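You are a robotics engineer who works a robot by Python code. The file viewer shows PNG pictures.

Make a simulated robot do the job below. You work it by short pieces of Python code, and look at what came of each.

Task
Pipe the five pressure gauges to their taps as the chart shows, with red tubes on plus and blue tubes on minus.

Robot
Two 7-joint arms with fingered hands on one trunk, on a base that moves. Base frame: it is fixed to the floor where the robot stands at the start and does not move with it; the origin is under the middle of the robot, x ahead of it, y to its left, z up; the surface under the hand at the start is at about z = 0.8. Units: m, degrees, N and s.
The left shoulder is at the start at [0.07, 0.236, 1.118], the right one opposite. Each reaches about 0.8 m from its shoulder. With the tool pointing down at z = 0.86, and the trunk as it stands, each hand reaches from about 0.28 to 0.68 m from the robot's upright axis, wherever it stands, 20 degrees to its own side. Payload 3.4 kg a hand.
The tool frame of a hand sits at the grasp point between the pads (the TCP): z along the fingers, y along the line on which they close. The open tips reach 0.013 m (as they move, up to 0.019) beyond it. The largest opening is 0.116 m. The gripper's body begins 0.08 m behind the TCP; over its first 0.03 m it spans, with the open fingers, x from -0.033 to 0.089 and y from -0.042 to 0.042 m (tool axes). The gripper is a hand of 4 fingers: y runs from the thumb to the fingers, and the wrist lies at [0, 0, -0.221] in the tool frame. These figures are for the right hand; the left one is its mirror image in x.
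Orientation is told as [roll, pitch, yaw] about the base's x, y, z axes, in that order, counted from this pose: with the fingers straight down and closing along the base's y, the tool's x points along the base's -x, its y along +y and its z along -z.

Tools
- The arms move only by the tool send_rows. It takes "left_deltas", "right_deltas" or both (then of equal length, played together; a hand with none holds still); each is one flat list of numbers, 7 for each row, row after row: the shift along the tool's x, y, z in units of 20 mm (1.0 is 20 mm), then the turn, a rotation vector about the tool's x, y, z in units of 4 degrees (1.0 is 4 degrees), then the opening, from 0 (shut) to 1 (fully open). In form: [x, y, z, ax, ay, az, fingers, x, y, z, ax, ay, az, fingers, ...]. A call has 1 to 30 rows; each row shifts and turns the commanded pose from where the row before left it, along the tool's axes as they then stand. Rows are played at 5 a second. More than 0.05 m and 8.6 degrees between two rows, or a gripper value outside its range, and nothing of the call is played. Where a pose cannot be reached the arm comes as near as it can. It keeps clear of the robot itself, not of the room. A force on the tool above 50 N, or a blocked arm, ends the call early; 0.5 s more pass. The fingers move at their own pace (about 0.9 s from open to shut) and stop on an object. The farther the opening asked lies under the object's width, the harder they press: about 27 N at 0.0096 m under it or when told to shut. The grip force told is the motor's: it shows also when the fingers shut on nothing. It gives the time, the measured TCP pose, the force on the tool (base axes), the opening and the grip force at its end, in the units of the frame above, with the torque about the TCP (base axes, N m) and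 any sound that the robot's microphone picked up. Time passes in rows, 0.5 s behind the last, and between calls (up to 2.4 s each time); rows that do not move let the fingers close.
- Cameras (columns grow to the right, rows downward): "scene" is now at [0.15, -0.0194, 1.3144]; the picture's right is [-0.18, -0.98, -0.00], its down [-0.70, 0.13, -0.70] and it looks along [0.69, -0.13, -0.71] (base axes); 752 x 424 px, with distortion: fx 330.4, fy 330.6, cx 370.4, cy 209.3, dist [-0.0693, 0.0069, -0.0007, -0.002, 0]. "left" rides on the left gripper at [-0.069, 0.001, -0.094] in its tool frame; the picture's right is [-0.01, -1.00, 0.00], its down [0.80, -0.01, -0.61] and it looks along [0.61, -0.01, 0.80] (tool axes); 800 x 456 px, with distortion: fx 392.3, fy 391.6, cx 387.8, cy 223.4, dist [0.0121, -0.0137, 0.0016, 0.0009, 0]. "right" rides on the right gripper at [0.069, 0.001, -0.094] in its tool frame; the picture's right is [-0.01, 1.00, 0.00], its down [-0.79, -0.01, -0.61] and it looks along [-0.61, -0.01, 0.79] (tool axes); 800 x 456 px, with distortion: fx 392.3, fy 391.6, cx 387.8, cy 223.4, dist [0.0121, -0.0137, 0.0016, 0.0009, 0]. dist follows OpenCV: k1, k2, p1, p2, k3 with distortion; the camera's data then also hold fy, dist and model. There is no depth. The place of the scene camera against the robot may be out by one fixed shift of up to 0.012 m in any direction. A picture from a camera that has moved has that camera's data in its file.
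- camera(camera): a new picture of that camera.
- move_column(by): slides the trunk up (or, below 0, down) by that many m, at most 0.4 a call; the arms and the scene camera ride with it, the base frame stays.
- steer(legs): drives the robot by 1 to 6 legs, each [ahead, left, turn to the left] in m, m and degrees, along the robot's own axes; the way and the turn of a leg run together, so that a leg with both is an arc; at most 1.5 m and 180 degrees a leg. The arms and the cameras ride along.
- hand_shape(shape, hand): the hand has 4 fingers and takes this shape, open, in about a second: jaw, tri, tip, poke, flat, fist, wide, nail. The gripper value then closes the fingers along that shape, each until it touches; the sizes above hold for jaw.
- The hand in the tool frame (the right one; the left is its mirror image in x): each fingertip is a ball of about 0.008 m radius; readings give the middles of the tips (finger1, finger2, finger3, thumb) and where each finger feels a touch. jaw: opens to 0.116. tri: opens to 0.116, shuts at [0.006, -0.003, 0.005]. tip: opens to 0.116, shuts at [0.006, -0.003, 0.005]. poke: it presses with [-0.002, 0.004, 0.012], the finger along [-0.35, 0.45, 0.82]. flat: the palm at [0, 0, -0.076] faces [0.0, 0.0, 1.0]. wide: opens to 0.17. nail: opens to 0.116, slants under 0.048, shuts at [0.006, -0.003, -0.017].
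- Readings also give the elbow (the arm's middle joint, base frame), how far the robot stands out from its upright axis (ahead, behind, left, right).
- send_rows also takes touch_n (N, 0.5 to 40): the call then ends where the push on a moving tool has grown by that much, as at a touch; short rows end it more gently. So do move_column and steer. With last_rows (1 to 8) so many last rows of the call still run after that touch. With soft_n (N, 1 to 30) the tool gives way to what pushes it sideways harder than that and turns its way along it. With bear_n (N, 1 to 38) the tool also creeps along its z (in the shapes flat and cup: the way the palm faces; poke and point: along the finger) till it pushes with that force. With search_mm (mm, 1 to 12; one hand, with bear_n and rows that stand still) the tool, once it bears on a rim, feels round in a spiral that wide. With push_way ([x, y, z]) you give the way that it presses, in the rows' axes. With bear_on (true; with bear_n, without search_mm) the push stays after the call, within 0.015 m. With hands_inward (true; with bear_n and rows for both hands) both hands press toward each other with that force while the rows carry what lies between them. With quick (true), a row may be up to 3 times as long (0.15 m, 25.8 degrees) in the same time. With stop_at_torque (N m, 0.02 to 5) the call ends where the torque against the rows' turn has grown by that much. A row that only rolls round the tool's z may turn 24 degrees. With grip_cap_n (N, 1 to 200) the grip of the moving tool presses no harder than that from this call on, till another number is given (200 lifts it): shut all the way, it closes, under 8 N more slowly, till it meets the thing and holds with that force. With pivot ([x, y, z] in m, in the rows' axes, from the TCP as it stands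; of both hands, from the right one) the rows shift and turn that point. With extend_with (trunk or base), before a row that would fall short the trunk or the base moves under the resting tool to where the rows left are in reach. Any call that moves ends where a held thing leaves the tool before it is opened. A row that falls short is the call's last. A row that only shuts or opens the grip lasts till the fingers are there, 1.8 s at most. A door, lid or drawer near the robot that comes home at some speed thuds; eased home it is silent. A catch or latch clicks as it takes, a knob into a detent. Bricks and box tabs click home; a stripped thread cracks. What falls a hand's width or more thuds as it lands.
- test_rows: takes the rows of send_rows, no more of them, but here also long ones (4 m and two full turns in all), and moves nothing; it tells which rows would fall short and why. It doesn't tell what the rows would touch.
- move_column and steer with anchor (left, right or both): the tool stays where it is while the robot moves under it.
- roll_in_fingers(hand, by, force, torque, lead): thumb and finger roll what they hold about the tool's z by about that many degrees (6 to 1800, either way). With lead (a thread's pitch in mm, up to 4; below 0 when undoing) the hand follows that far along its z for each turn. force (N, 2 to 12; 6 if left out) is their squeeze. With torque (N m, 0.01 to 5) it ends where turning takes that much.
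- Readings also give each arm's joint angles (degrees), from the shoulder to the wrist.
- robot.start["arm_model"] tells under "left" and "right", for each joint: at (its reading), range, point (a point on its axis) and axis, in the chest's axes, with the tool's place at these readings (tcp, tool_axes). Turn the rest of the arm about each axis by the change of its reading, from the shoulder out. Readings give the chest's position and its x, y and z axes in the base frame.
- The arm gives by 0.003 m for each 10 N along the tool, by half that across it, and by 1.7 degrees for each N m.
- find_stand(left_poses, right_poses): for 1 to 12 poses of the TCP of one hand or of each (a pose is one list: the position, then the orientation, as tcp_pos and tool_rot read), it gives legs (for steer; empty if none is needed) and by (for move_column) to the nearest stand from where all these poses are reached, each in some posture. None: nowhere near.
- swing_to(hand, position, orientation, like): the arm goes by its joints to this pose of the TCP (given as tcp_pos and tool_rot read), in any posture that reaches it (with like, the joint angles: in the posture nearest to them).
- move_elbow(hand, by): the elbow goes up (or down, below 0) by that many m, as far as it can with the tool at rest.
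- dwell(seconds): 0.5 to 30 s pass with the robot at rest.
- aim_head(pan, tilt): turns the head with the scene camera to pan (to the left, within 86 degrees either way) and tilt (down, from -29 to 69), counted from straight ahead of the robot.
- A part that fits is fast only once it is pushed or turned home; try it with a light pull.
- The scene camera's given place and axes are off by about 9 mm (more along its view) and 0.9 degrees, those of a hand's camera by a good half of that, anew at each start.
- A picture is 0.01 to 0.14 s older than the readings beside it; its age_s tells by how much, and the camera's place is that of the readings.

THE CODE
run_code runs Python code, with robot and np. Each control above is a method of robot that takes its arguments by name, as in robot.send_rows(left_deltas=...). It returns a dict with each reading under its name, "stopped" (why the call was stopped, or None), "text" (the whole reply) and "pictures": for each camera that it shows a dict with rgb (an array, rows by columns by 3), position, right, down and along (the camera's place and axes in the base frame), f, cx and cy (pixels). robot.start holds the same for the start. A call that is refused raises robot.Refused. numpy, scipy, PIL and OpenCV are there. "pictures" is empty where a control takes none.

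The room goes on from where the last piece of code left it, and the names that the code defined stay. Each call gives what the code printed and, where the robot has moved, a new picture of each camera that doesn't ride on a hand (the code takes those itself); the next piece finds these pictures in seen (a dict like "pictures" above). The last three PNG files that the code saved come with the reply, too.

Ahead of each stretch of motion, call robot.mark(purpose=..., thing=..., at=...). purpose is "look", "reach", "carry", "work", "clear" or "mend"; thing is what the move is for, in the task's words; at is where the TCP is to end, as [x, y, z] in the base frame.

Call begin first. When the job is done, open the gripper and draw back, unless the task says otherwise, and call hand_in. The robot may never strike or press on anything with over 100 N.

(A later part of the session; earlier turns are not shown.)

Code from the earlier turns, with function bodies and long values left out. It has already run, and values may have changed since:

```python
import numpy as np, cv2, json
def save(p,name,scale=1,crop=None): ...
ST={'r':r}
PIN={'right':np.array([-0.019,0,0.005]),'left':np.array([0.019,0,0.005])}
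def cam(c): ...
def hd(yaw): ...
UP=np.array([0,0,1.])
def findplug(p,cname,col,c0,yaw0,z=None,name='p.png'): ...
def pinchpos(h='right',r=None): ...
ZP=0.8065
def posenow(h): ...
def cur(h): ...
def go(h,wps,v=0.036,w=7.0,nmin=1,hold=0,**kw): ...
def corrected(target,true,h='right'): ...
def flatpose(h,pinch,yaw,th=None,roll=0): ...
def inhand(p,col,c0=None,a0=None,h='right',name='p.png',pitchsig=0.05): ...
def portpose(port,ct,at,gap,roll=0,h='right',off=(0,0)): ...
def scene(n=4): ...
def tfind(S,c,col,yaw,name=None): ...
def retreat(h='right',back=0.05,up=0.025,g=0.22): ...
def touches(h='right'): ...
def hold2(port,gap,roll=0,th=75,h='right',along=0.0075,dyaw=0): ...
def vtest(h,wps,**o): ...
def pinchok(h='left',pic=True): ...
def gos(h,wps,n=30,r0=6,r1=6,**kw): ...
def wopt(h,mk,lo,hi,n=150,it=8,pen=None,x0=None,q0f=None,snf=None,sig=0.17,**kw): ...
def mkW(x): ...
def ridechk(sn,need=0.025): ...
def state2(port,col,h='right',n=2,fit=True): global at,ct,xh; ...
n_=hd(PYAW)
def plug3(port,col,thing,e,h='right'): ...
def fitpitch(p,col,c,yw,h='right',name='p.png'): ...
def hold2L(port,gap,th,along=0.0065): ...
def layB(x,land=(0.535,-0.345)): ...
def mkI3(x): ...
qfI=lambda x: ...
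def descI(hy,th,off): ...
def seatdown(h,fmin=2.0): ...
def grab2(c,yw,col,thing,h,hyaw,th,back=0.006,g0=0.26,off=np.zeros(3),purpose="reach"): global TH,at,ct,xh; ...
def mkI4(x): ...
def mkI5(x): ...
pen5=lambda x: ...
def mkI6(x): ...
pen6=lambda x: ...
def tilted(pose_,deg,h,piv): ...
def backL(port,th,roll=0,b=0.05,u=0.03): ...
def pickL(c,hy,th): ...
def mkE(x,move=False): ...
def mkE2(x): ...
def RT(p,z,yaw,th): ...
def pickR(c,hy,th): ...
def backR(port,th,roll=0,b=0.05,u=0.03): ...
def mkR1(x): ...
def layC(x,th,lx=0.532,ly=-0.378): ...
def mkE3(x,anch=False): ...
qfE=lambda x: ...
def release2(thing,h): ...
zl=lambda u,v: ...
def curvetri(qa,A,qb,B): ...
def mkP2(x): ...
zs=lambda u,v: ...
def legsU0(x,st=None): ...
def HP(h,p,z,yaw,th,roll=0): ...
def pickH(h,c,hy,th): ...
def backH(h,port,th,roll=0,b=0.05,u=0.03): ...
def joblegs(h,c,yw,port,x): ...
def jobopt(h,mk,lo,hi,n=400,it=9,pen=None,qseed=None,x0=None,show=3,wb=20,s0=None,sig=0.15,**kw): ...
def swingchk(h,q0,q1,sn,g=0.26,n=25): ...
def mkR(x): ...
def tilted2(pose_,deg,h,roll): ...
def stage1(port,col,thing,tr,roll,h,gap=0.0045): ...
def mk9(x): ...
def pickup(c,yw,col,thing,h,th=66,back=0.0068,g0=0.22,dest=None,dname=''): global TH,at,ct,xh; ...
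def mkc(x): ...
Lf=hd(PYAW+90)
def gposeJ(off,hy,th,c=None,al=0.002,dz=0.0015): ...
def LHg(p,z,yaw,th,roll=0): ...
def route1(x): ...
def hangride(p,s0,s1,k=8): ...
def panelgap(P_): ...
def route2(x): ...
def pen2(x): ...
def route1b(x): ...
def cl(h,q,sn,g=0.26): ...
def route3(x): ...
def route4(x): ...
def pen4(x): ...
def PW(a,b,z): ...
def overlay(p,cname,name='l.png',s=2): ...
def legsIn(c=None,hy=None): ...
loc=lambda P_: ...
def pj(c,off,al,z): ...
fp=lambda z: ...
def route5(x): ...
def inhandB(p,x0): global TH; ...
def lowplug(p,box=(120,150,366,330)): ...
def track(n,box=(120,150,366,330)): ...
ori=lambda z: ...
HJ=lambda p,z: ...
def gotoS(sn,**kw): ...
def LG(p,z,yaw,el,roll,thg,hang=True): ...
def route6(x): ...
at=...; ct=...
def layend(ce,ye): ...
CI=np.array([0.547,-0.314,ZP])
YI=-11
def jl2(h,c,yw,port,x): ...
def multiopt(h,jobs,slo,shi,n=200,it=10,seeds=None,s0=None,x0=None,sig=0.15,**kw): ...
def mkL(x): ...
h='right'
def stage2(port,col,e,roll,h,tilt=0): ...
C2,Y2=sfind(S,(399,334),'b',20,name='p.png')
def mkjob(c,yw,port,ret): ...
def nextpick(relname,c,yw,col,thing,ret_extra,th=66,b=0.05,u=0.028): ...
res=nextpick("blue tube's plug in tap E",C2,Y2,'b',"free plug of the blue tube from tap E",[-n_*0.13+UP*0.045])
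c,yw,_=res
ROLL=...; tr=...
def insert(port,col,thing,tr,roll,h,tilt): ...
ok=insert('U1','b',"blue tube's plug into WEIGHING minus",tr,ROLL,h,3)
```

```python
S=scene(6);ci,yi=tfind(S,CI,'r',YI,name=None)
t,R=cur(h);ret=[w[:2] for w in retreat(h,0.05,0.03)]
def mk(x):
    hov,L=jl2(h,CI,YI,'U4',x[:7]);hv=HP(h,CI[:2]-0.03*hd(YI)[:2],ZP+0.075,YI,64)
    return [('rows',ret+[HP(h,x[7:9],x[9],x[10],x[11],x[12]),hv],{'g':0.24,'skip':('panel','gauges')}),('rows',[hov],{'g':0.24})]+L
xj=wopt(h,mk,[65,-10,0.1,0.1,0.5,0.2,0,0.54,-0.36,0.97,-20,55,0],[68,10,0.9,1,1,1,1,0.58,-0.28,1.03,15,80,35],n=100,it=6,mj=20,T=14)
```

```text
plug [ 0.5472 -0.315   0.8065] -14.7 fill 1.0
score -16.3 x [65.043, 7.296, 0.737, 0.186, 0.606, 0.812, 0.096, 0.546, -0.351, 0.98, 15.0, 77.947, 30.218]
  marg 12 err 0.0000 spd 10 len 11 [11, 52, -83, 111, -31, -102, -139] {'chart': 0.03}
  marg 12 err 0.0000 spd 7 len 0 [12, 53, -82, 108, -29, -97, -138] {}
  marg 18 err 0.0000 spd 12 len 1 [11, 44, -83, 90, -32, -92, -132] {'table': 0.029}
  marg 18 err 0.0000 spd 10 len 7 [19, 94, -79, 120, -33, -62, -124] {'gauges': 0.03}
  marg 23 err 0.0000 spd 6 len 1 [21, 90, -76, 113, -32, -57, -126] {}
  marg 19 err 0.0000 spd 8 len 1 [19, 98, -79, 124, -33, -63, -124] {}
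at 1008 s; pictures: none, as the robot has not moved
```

```python
release2("blue tube's plug in WEIGHING minus",h)
t,R=cur(h);hv=HP(h,CI[:2]-0.025*hd(YI)[:2],ZP+0.07,-12,65);via=HP(h,xj[7:9],xj[9],10,76,28)
w=retreat(h,0.05,0.03)+[(*via,0.24),(*hv,0.24)]
robot.mark(purpose="reach",thing="free plug of the red tube from tap B",at=[float(v) for v in hv[0]])
if vtest(h,[x[:2] for x in w],skip=('panel','gauges'),need=0.01):
    go(h,w,v=0.024)
    ps=[cam(h) for i in range(4)];p=dict(ps[-1]);p['rgb']=np.mean([q['rgb'] for q in ps],0).round().astype(np.uint8)
    c,yw=findplug(p,h,'r',ci,yi,name=None);save(p,'r.png',1.5);x=fitpitch(p,'r',c,yw,h);S=scene(6);save(S,'s.png',5,(290,180,470,360))
```

```text
right t 1010.9 p [0.711, -0.2391, 1.0072] rot [-58.5, 51.2, 127.7] F [1.3, -0.6, -0.3] w 0.0257 gf 0.0 q [28.0, 69.8, -73.0, 111.5, -28.5, -65.2, -120.8] stop None []
  marg 12 err 0.0000 spd 9 len 11 [12, 51, -83, 109, -31, -102, -138] {'chart': 0.03}
13 ['every row is in reach']
right t 1014.6 p [0.5287, -0.3113, 0.8941] rot [-0.4, 65.1, 167.3] F [0.4, -0.2, 0.7] w 0.0279 gf 0.0 q [12.1, 51.8, -83.4, 108.9, -31.4, -102.1, -137.8] stop None []
plug [ 0.5513 -0.3151  0.8065] -17.2 fill 1.0
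x,y,yaw,pitch [  0.5504  -0.315  -17.6242  12.7139] 0.99
at 1015 s; pictures: scene, r.png, p.png, s.png
```

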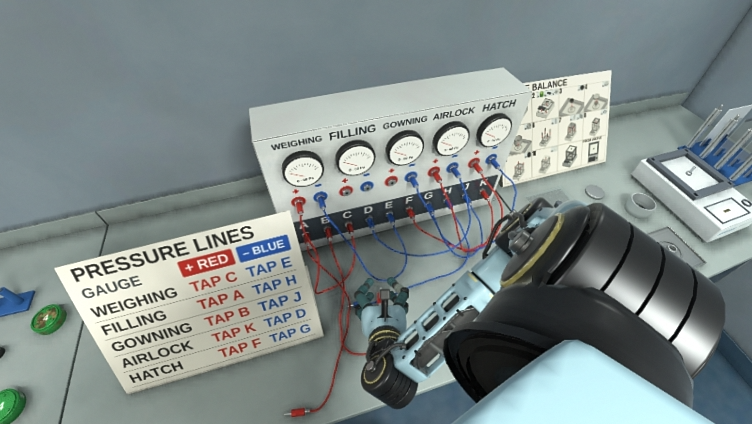

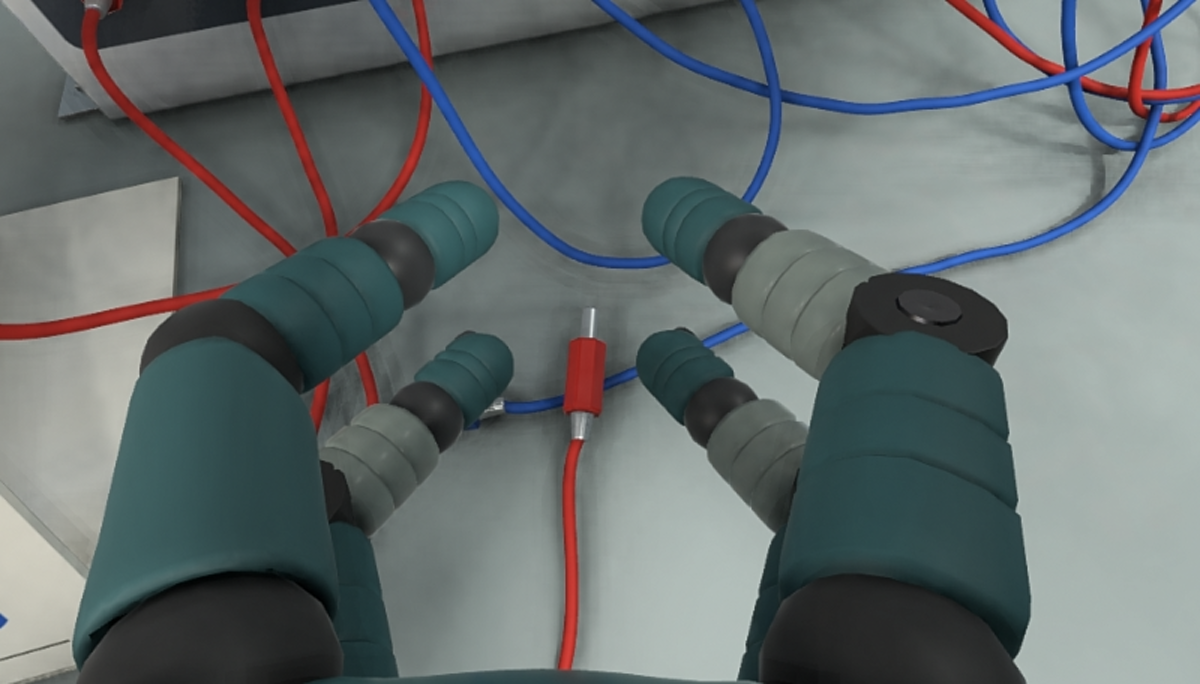

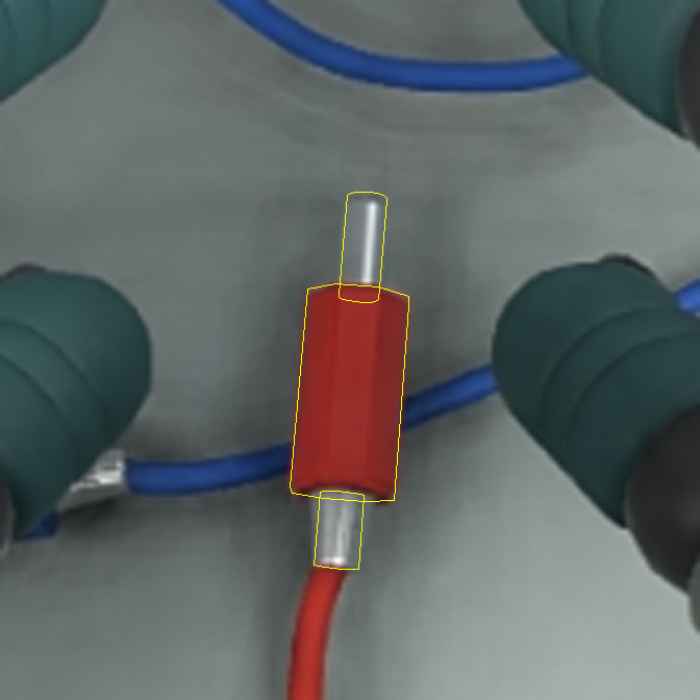

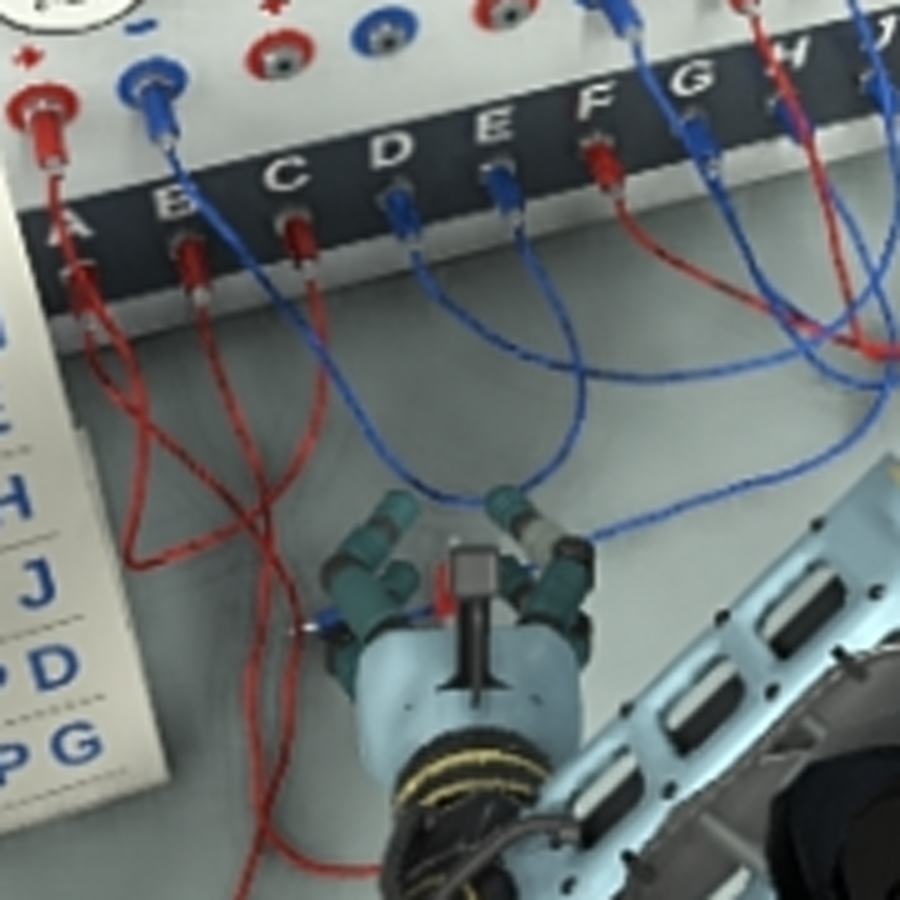

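```python
TH=66;tr=posenow(h);g=c-0.007*hd(yw);tg=corrected(flatpose(h,[g[0],g[1],ZP+0.024],yw,66),tr,h)
go(h,[(tg[0],tg[1],0.19)],v=0.02)
ps=[cam(h) for i in range(3)];p=dict(ps[-1]);p['rgb']=np.mean([q['rgb'] for q in ps],0).round().astype(np.uint8)
c,yw=findplug(p,h,'r',c,yw,z=ZP+0.004,name='p.png');x=fitpitch(p,'r',c,yw,h,name=None);save(p,'r.png',1.5)
```

```text
right t 1015.9 p [0.5492, -0.3156, 0.8502] rot [0.9, 65.9, 163.8] F [0.1, 0.5, 0.4] w 0.0219 gf 0.1 q [12.4, 44.8, -81.4, 94.3, -28.7, -98.2, -134.1] stop None []
plug [ 0.5503 -0.3144  0.8105] -17.2 fill 0.98
x,y,yaw,pitch [  0.5513  -0.3146 -17.356   11.829 ] 0.99
at 1016 s; pictures: scene, p.png, r.png
```

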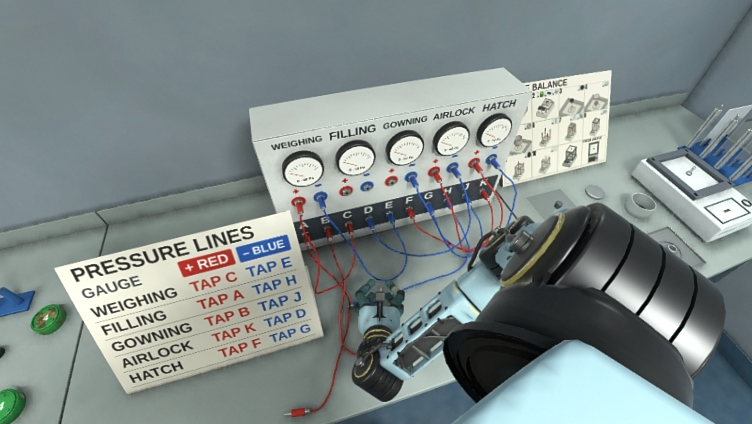

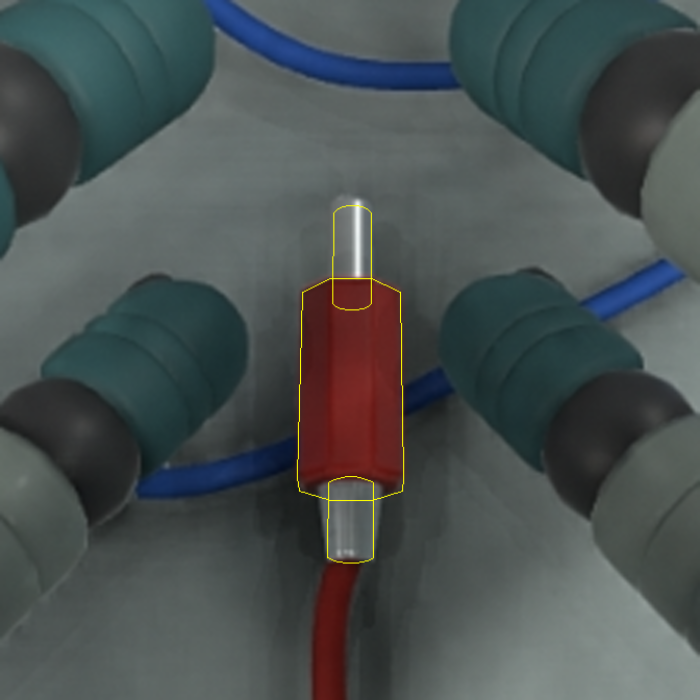

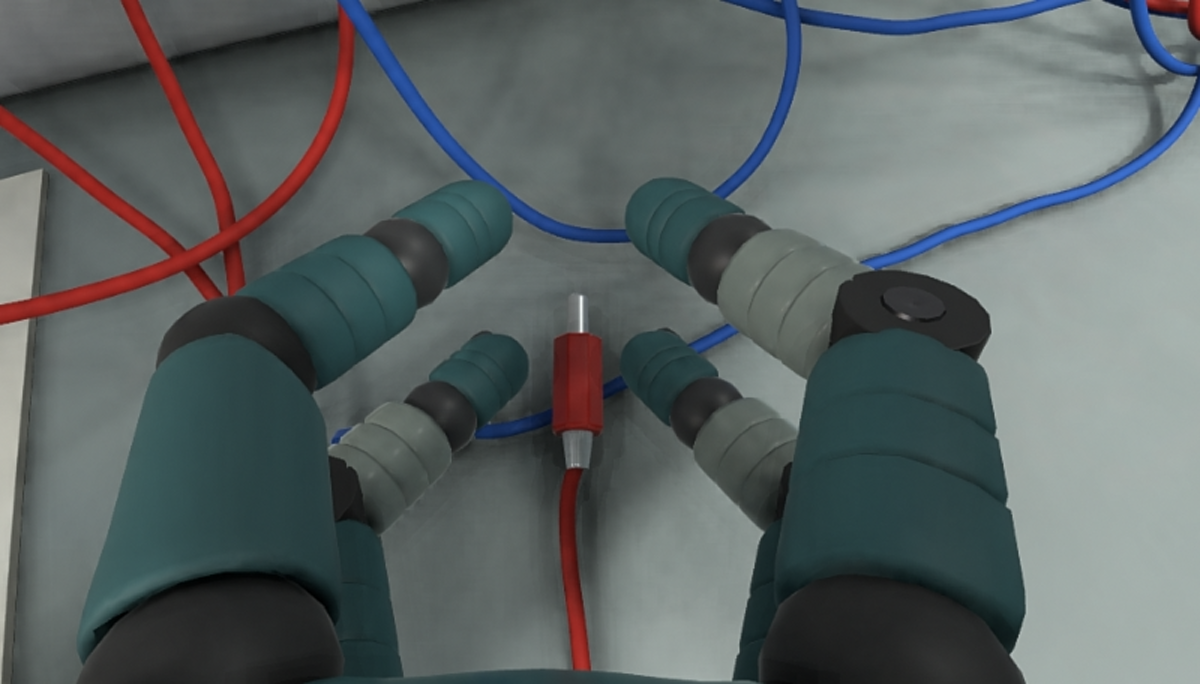

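```python
tr=posenow(h);g=c-0.0062*hd(yw);fp=lambda z:corrected(flatpose(h,[g[0],g[1],z],yw,66),tr,h)
go(h,[fp(0.815),fp(0.8092)],v=0.004,w=4,touch_n=2.5);print(pinchpos(h),touches(h))
if pinchpos(h)[2]<0.8125:
    t,R=cur(h);go(h,[(t,R,0.17),(t,R,0)],nmin=2,hold=2,grip_cap_n=6);print(pinchok(h,False))
p=cam(h);ct,at,xh=inhand(p,'r',[0.006,0,0,10,-0.0007],h=h,pitchsig=8);save(p,'r.png',1.5)
```

```text
right t 1018.0 p [0.5443, -0.3162, 0.8297] rot [0.8, 65.7, 163.6] F [-1.1, -0.1, 0.7] w 0.0215 gf 0.1 q [11.8, 41.9, -81.8, 88.8, -29.2, -96.1, -132.1] stop stopped in row 7 (right hand): the force on the tool changed by as much as was asked; the commanded pose now lies on the row's line, as far along as the tool got ['right_touch: [-, -, [-0.0227, -0.0294, 0.0021], -]', "stopped in row 7 (right hand): the force on the tool changed by as much as was asked; the commanded pose now lies on the row's line, as far along as the tool got"]
[ 0.5412 -0.3153  0.8103] [None, None, [-0.0227, -0.0294, 0.0021], None]
right t 1020.3 p [0.5445, -0.316, 0.8299] rot [0.8, 65.8, 163.6] F [0.3, 1.0, 0.3] w 0.0 gf 5.7 q [11.9, 41.9, -81.8, 88.8, -29.2, -96.1, -132.1] stop None ['right_touch: [-, [-0.0186, 0.0053, 0.005], [-0.0188, -0.0084, 0.0044], -]']
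pinch width 0.0249 contact offset mm [ 0.  -1.3 -0.2]
True
in hand: along,lat,yaw,pitch,up [ 0.007   0.0002 -1.6522  7.1136 -0.0007] fill 0.96
at 1021 s; pictures: scene, p.png, r.png
```

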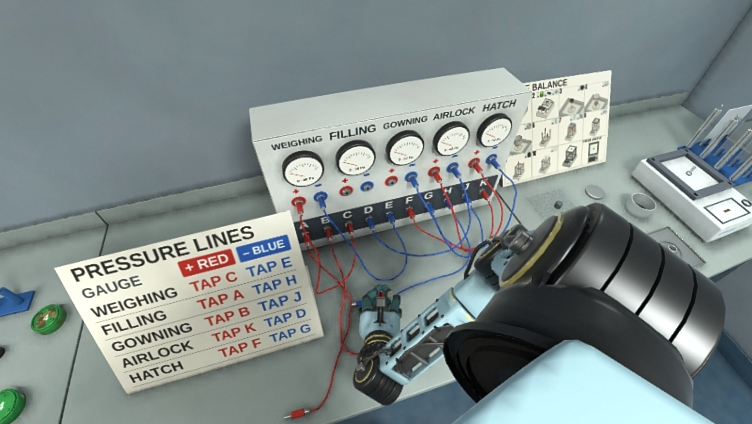

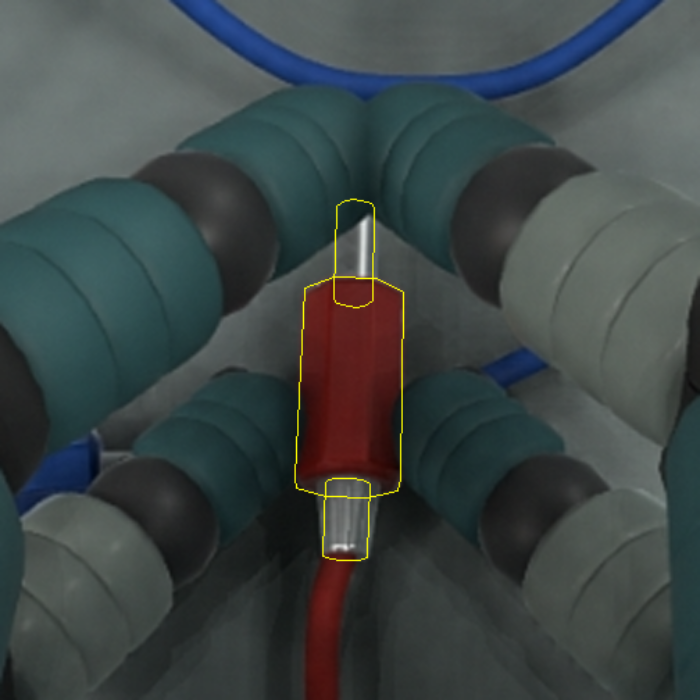

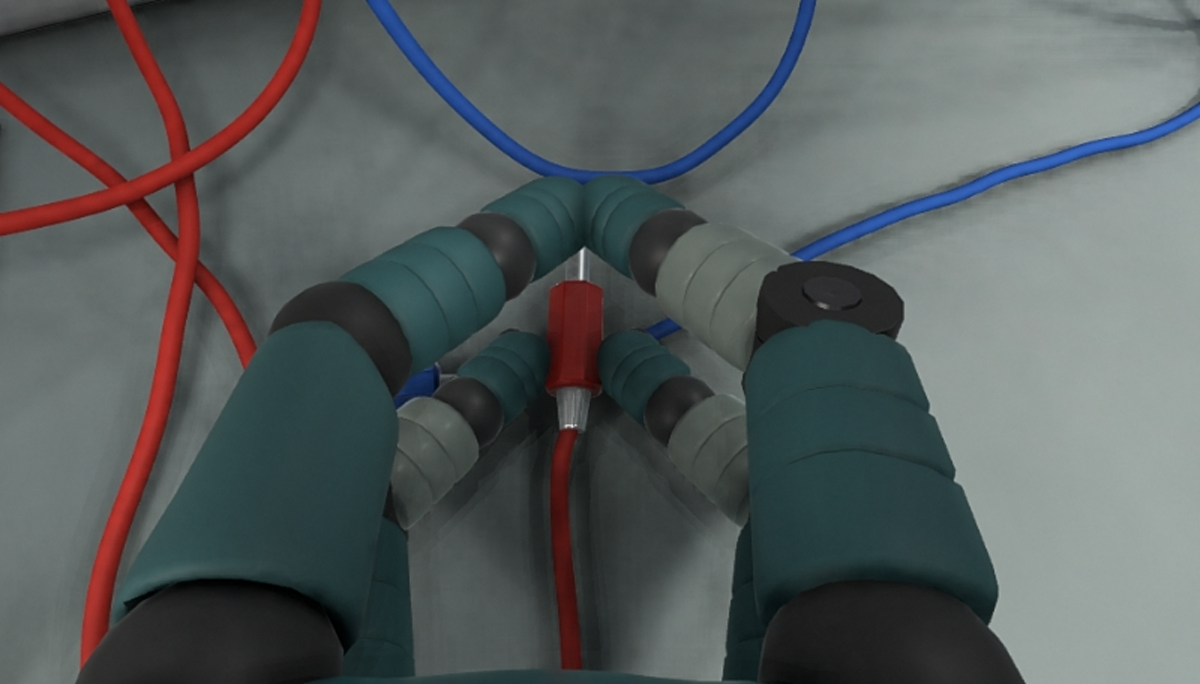

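```python
t,R=cur(h);a=hd(yw);robot.mark(purpose="work",thing="level the red plug in the pinch on the bench",at=[float(v) for v in t-a*0.04])
go(h,[(t+UP*0.006-a*0.006,R),(t+UP*0.006-a*0.032,R),(t+UP*0.001-a*0.038,R)],v=0.009)
t,R=cur(h);go(h,[(t-UP*0.009,R)],v=0.003,touch_n=4);print(pinchpos(h),touches(h),ST['r']['right_contact_force'])
p=cam(h);ct,at,xh=inhand(p,'r',[0.007,0,0,3,-0.0007],h=h,pitchsig=8);save(p,'r.png',1.5)
```

```text
right t 1022.8 p [0.5086, -0.3047, 0.8306] rot [0.2, 65.6, 162.7] F [-0.2, 0.7, -0.7] w 0.0 gf 6.6 q [9.8, 38.6, -83.0, 90.0, -30.9, -101.1, -131.6] stop None ['right_touch: [-, [-0.0182, 0.0054, 0.0042], [-0.0186, -0.0064, 0.005], -]']
right t 1024.4 p [0.5081, -0.3051, 0.8272] rot [-0.2, 65.5, 162.5] F [0.4, -0.5, 1.6] w 0.0 gf 6.5 q [9.7, 38.1, -83.0, 89.0, -31.0, -100.7, -131.2] stop stopped in row 5 (right hand): the force on the tool changed by as much as was asked; the commanded pose now lies on the row's line, as far along as the tool got ['right_touch: [-, [-0.0185, 0.007, 0.0053], [-0.0197, -0.0078, 0.0072], -]', "stopped in row 5 (right hand): the force on the tool changed by as much as was asked; the commanded pose now lies on the row's line, as far along as the tool got"]
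[ 0.5049 -0.3041  0.8078] [None, [-0.0185, 0.007, 0.0053], [-0.0197, -0.0078, 0.0072], None] [0.4, -0.5, 1.6]
in hand: along,lat,yaw,pitch,up [ 0.007   0.     -1.4921  6.6907 -0.0007] fill 0.97
at 1025 s; pictures: scene, p.png, r.png
```

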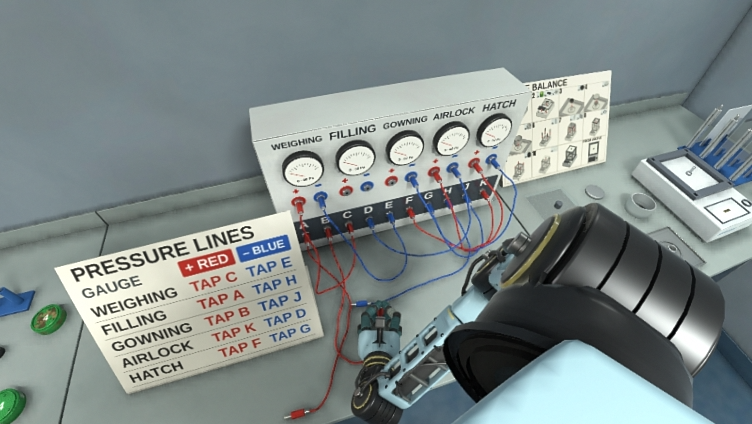

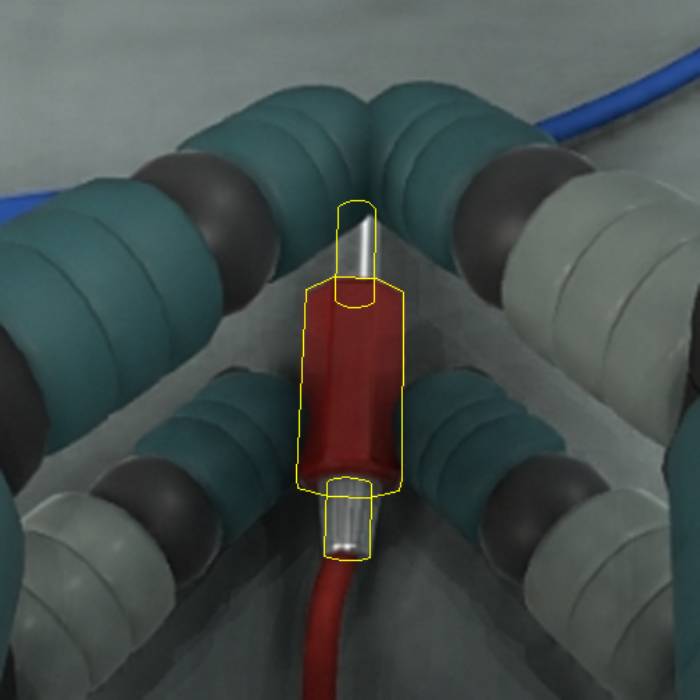

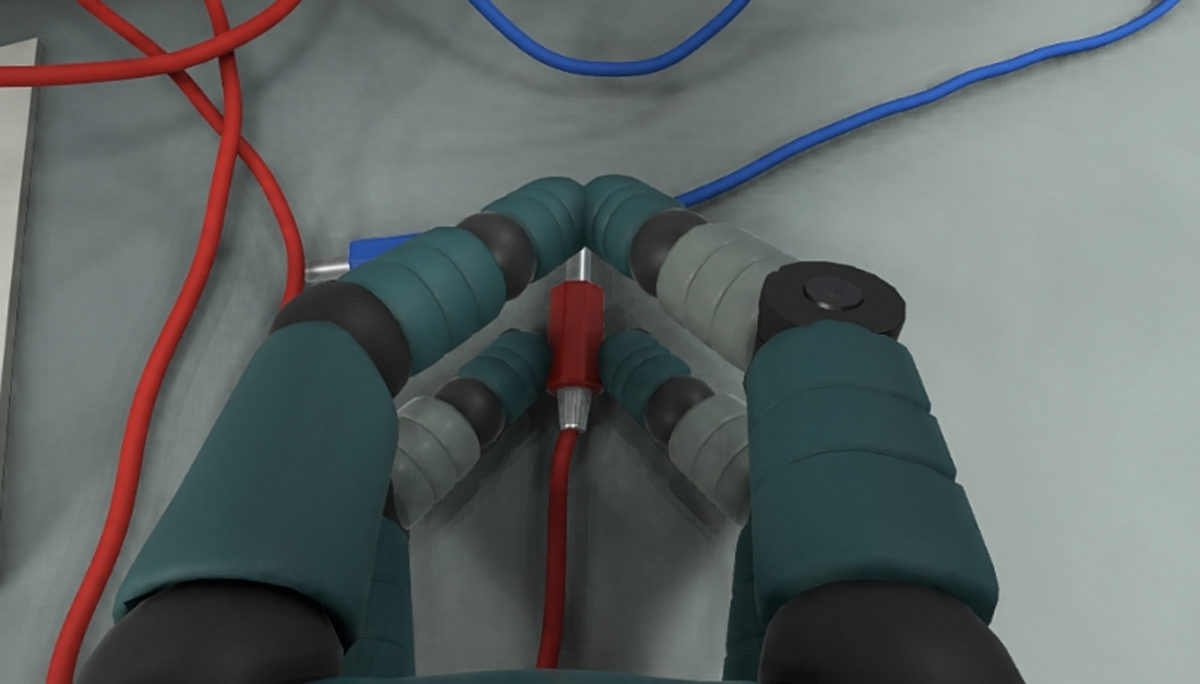

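```python
t,R=cur(h);go(h,[(t,R,0.17)],nmin=2,hold=1,grip_cap_n=200)
p=cam(h);c,yw=findplug(p,h,'r',pinchpos(h)+0.007*a,yw,name=None);x=fitpitch(p,'r',c,yw,h);tr=posenow(h);d=c-(tr[0]+tr[1]@PIN[h]);print('along',d@a,'lat',d@np.cross(UP,a))
if abs(x[3]-1)<4 and 0.004<d@a<0.009 and seatdown(h):
    t,R=cur(h);go(h,[(t,R,0.17),(t,R,0)],nmin=2,hold=2);p=cam(h);ct,at,xh=inhand(p,'r',[0.007,0,0,0.3,-0.0007],h=h)
    if pinchok(h,False):
        t,R=cur(h);robot.mark(purpose="carry",thing="red tube's plug to GOWNING plus",at=[float(v) for v in hold2('U4',0.03,0,66)[0]])
        go(h,[(t+UP*0.03,R)],v=0.012);p=cam(h);ct,at,xh=inhand(p,'r',xh,h=h);print(pinchok(h,False))
save(p,'r.png',1.5)
```

```text
right t 1029.2 p [0.5081, -0.3051, 0.8269] rot [0.2, 65.6, 162.8] F [0.2, -0.3, 0.2] w 0.0217 gf 0.0 q [9.8, 38.1, -83.0, 89.0, -30.9, -100.6, -131.3] stop None []
plug [ 0.5108 -0.311   0.8065] -37.2 fill 0.96
x,y,yaw,pitch [  0.5108  -0.311  -37.2483   1.0435] 0.95
along 0.008428187471119453 lat -0.006393003300414093
right t 1029.7 p [0.5081, -0.3051, 0.827] rot [0.2, 65.6, 162.8] F [0.5, 0.1, 1.1] w 0.0215 gf 0.0 q [9.8, 38.0, -83.0, 89.0, -30.9, -100.6, -131.3] stop None []
right t 1030.2 p [0.508, -0.3051, 0.8268] rot [0.2, 65.7, 162.8] F [0.7, 0.1, 3.6] w 0.0211 gf 0.0 q [9.8, 37.9, -83.0, 88.7, -31.0, -100.6, -131.3] stop None ['right_touch: [-, [-0.0227, 0.0198, 0.013], [-0.0233, -0.0187, 0.0124], -]']
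right t 1032.1 p [0.5072, -0.3056, 0.8266] rot [0.7, 65.8, 163.2] F [-0.5, -1.5, 4.3] w 0.0036 gf 27.1 q [9.8, 38.0, -83.0, 88.8, -30.9, -100.8, -131.4] stop None ['right_touch: [-, [-0.0189, 0.0102, 0.007], [-0.0194, -0.0043, 0.0027], -]']
in hand: along,lat,yaw,pitch,up [ 0.0086 -0.0029 -2.5167  0.3009 -0.0007] fill 0.97
pinch width 0.022 contact offset mm [0.  0.4 0.7]
right t 1033.4 p [0.5086, -0.3042, 0.8566] rot [0.1, 65.6, 162.7] F [-0.7, 0.4, 0.1] w 0.0033 gf 26.6 q [10.1, 41.9, -82.6, 97.2, -30.7, -104.0, -134.2] stop None ['right_touch: [-, [-0.0185, 0.009, 0.0055], [-0.0192, -0.0038, 0.0033], -]']
in hand: along,lat,yaw,pitch,up [ 0.0086 -0.003  -2.0715  0.3025 -0.0007] fill 0.97
pinch width 0.022 contact offset mm [0.3 0.  0.2]
True
at 1033 s; pictures: scene, p.png, r.png
```

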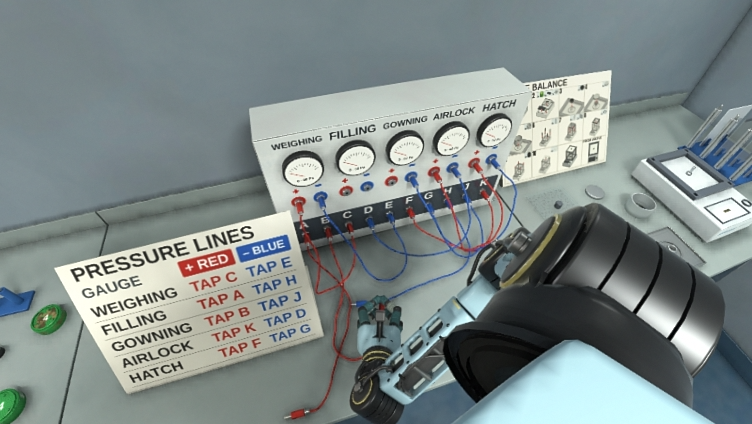

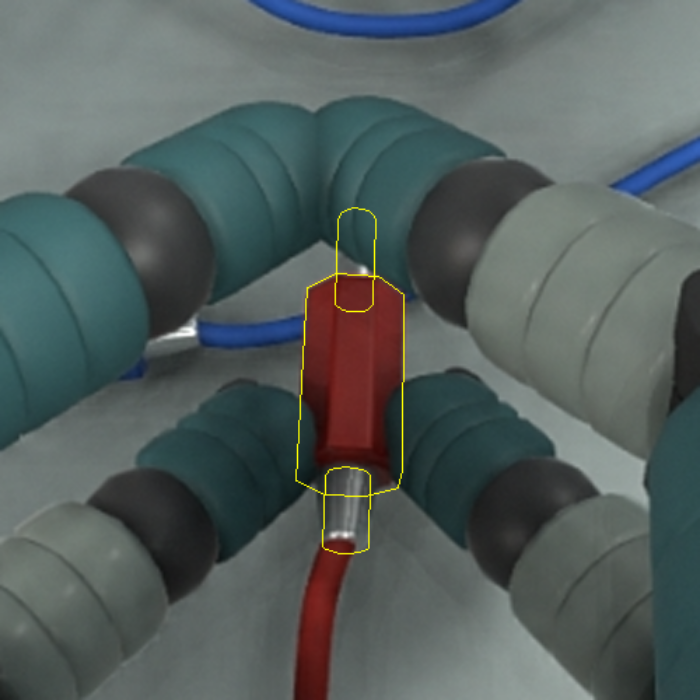

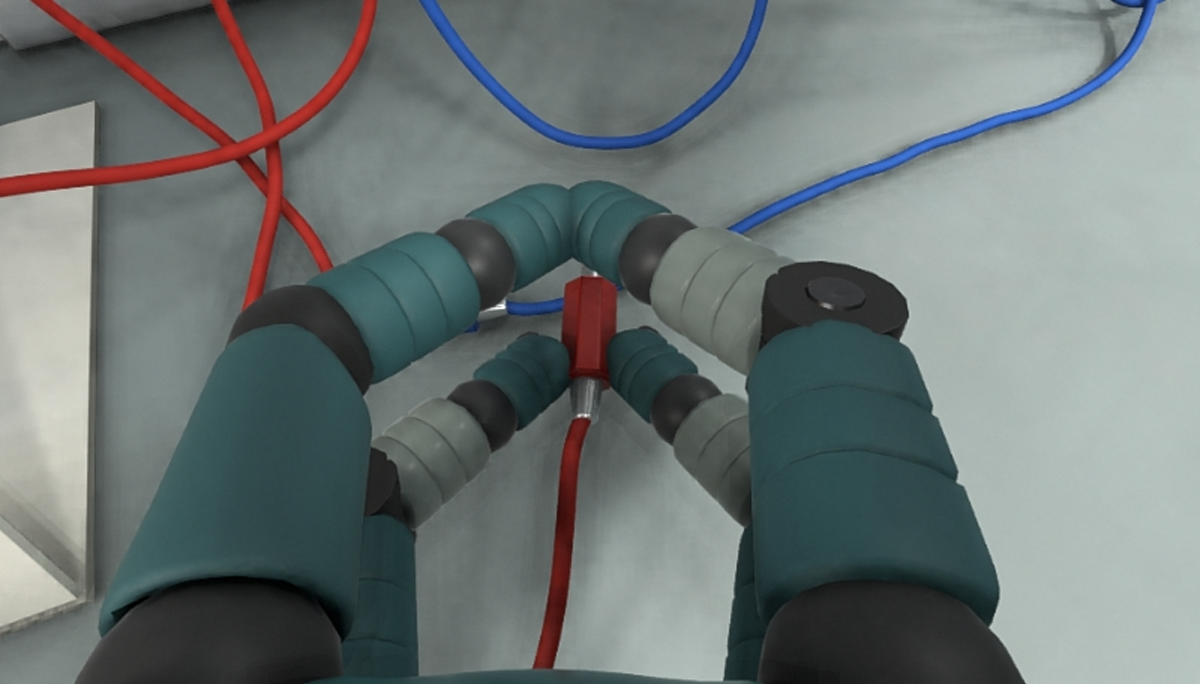

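```python
def mkc(x):
    pp=portpose('U4',ct,at,0.034,0,h)
    return [('rows',[HP(h,x[:2],x[2],x[3],x[4]),HP(h,x[5:7],x[7],x[8],x[9]),(pp[0]-n_*0.025+UP*0.012,pp[1]),pp],{'g':0}),('rows',[portpose('U4',ct,at,-0.0133,0,h)],{'g':0,'skip':('panel','gauges')})]
xc=wopt(h,mkc,[0.51,-0.35,0.92,-15,64,0.58,-0.40,1.01,-15,64],[0.55,-0.30,0.97,10,78,0.61,-0.34,1.05,10,78],n=60,it=4,mj=16,T=16,pen=lambda x:-40*x[7]-20*x[2])
wc=mkc(xc)[0][1]
if vtest(h,wc,g=0,need=0.015):
    gos(h,wc,n=20,r0=4,r1=5)
    p,tr,e=state2('U4','r',h);save(p,'r.png',1.5);print(pinchok(h,False))
```

```text
score 55.5 x [0.549, -0.348, 0.97, 2.372, 73.714, 0.608, -0.34, 1.039, -9.626, 77.363]
  marg 10 err 0.0000 spd 14 len 9 [20, 93, -79, 122, -30, -63, -134] {}
  marg 22 err 0.0000 spd 6 len 1 [23, 91, -76, 114, -26, -56, -137] {}
  marg 10 err 0.0000 spd 14 len 9 [20, 93, -79, 122, -30, -63, -134] {}
11 ['every row is in reach']
right t 1038.2 p [0.6748, -0.3968, 1.0101] rot [-0.6, 65.6, -176.0] F [0.0, 0.6, 0.2] w 0.0033 gf 27.2 q [17.8, 94.6, -77.7, 122.4, -31.3, -63.7, -133.9] stop None ['right_touch: [-, [-0.0183, 0.0082, 0.0051], [-0.0195, -0.0042, 0.0036], -]']
in hand: along,lat,yaw,pitch,up [ 0.0089 -0.0031  2.0785  0.3139 -0.0007] fill 0.97
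locate ['U2', 'U3', 'U4', 'letA0.98'] shift mm [-0.4 -0.4  1.2] rot [0.16 0.   0.  ] res px 0.4
gap,lat,up [33.4  2.7  0.6] ang [4.3 0. ] F [0.0, 0.6, 0.2]
pinch width 0.022 contact offset mm [ 0.3 -0.6  0.1]
True
at 1038 s; pictures: scene, p.png, r.png
```

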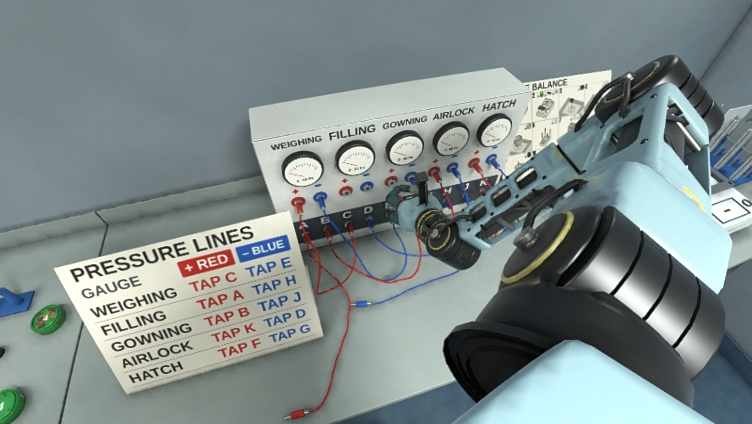

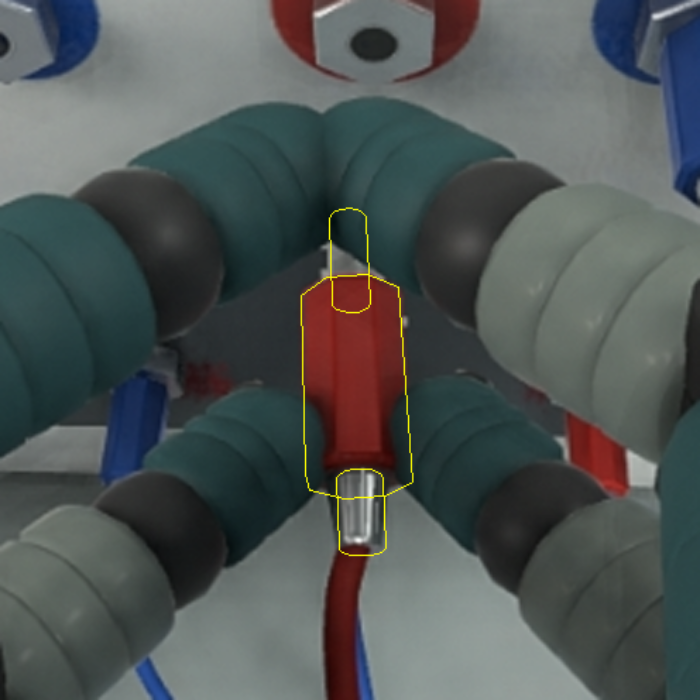

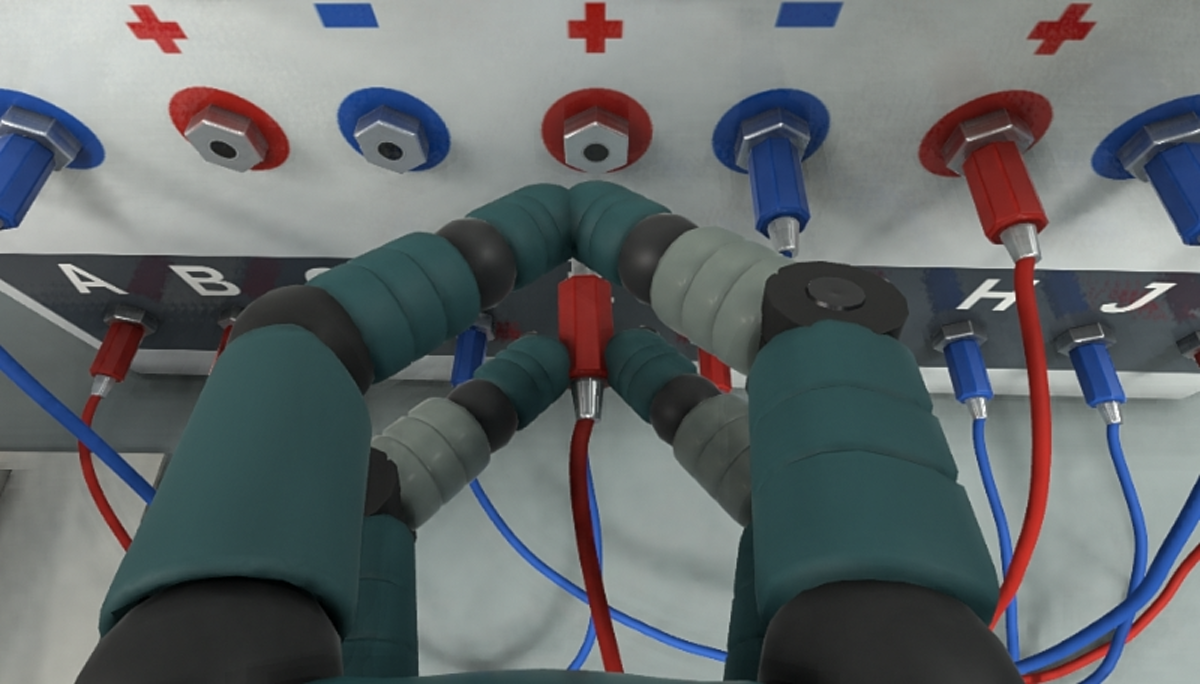

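```python
ok=insert('U4','r',"red tube's plug into GOWNING plus",tr,0,h,1.0)
```

```text
right t 1039.4 p [0.7014, -0.3969, 1.0101] rot [0.2, 65.4, -179.4] F [0.3, -0.2, -0.3] w 0.0033 gf 26.6 q [20.2, 91.4, -74.5, 118.4, -24.0, -63.1, -138.5] stop None ['right_touch: [-, [-0.0169, 0.0084, 0.0053], [-0.0187, -0.0037, 0.0046], -]']
in hand: along,lat,yaw,pitch,up [ 0.0089 -0.0029  1.5401  0.3205 -0.0007] fill 0.97
locate ['U2', 'U3', 'letA0.82'] shift mm [-1.1  0.3  1. ] rot [0.15 0.01 0.03] res px 0.35
gap,lat,up [ 5.  -0.7  1. ] ang [-0.3 -0.1] F [0.3, -0.2, -0.3]
right t 1040.8 p [0.7104, -0.396, 1.009] rot [0.3, 65.4, -179.4] F [-2.9, 0.3, 0.9] w 0.0033 gf 27.4 q [20.6, 90.4, -73.9, 116.5, -23.4, -61.8, -139.3] stop None ['right_touch: [-, [-0.0181, 0.0088, 0.0049], [-0.0184, -0.0036, 0.0042], -]']
in hand: along,lat,yaw,pitch,up [ 0.0088 -0.0029  1.5168  0.3292 -0.0007] fill 0.97
locate ['U2'] shift mm [-1.8  1.3  0. ] rot [0.   0.   0.03] res px 0.1
gap,lat,up [-2.9 -0.1 -0.8] ang [-0.3 -0.1] F [-2.9, 0.3, 0.9]
right t 1041.6 p [0.7139, -0.3956, 1.0083] rot [0.3, 65.3, -179.4] F [-4.5, -0.2, 0.7] w 0.0033 gf 26.8 q [20.9, 90.2, -73.6, 116.0, -22.9, -61.2, -139.7] stop None ['right_touch: [-, [-0.0179, 0.0094, 0.0049], [-0.0183, -0.0041, 0.0028], -]']
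in hand: along,lat,yaw,pitch,up [ 0.0087 -0.0029  1.4452  0.3401 -0.0007] fill 0.96
locate ['U2'] shift mm [-0.9  0.6 -0. ] rot [0.   0.   0.02] res px 0.05
gap,lat,up [-6.8  0.6 -1.2] ang [-0.5 -0.1] F [-4.5, -0.2, 0.7]
right t 1043.2 p [0.7209, -0.3949, 1.0084] rot [0.5, 66.0, -179.5] F [-13.3, -2.0, 0.2] w 0.0034 gf 26.7 q [21.3, 89.0, -73.0, 113.9, -22.7, -60.5, -140.3] stop None ['right_touch: [-, [-0.018, 0.0088, 0.005], [-0.0189, -0.0027, 0.0035], -]']
['heard: snap']
body to nut mm 0.0 fill 0.96 F [-13.3, -2.0, 0.2] T [-0.04, 0.24, -0.08]
right t 1044.7 p [0.7209, -0.3946, 1.0099] rot [0.4, 66.5, -179.4] F [-0.1, -1.8, -0.3] w 0.0033 gf 27.2 q [20.9, 89.5, -73.3, 115.0, -23.7, -61.7, -139.6] stop None ['right_touch: [-, [-0.0179, 0.0093, 0.0052], [-0.0183, -0.0029, 0.0029], -]']
[]
body to nut mm 0.0 fill 0.96 F [-0.1, -1.8, -0.3] T [-0.07, 0.03, 0.0]
right t 1045.3 p [0.7196, -0.3954, 1.0101] rot [0.5, 66.7, -179.4] F [4.2, -2.0, 0.0] w 0.0033 gf 27.2 q [20.7, 89.5, -73.4, 115.2, -24.2, -62.2, -139.3] stop None ['right_touch: [-, [-0.018, 0.0091, 0.0045], [-0.019, -0.0038, 0.0027], -]']
[]
body to nut mm 0.1 fill 0.96 F [4.2, -2.0, 0.0] T [-0.02, -0.08, -0.03]
OK U4
at 1045 s; pictures: scene, r.png, p.png
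```

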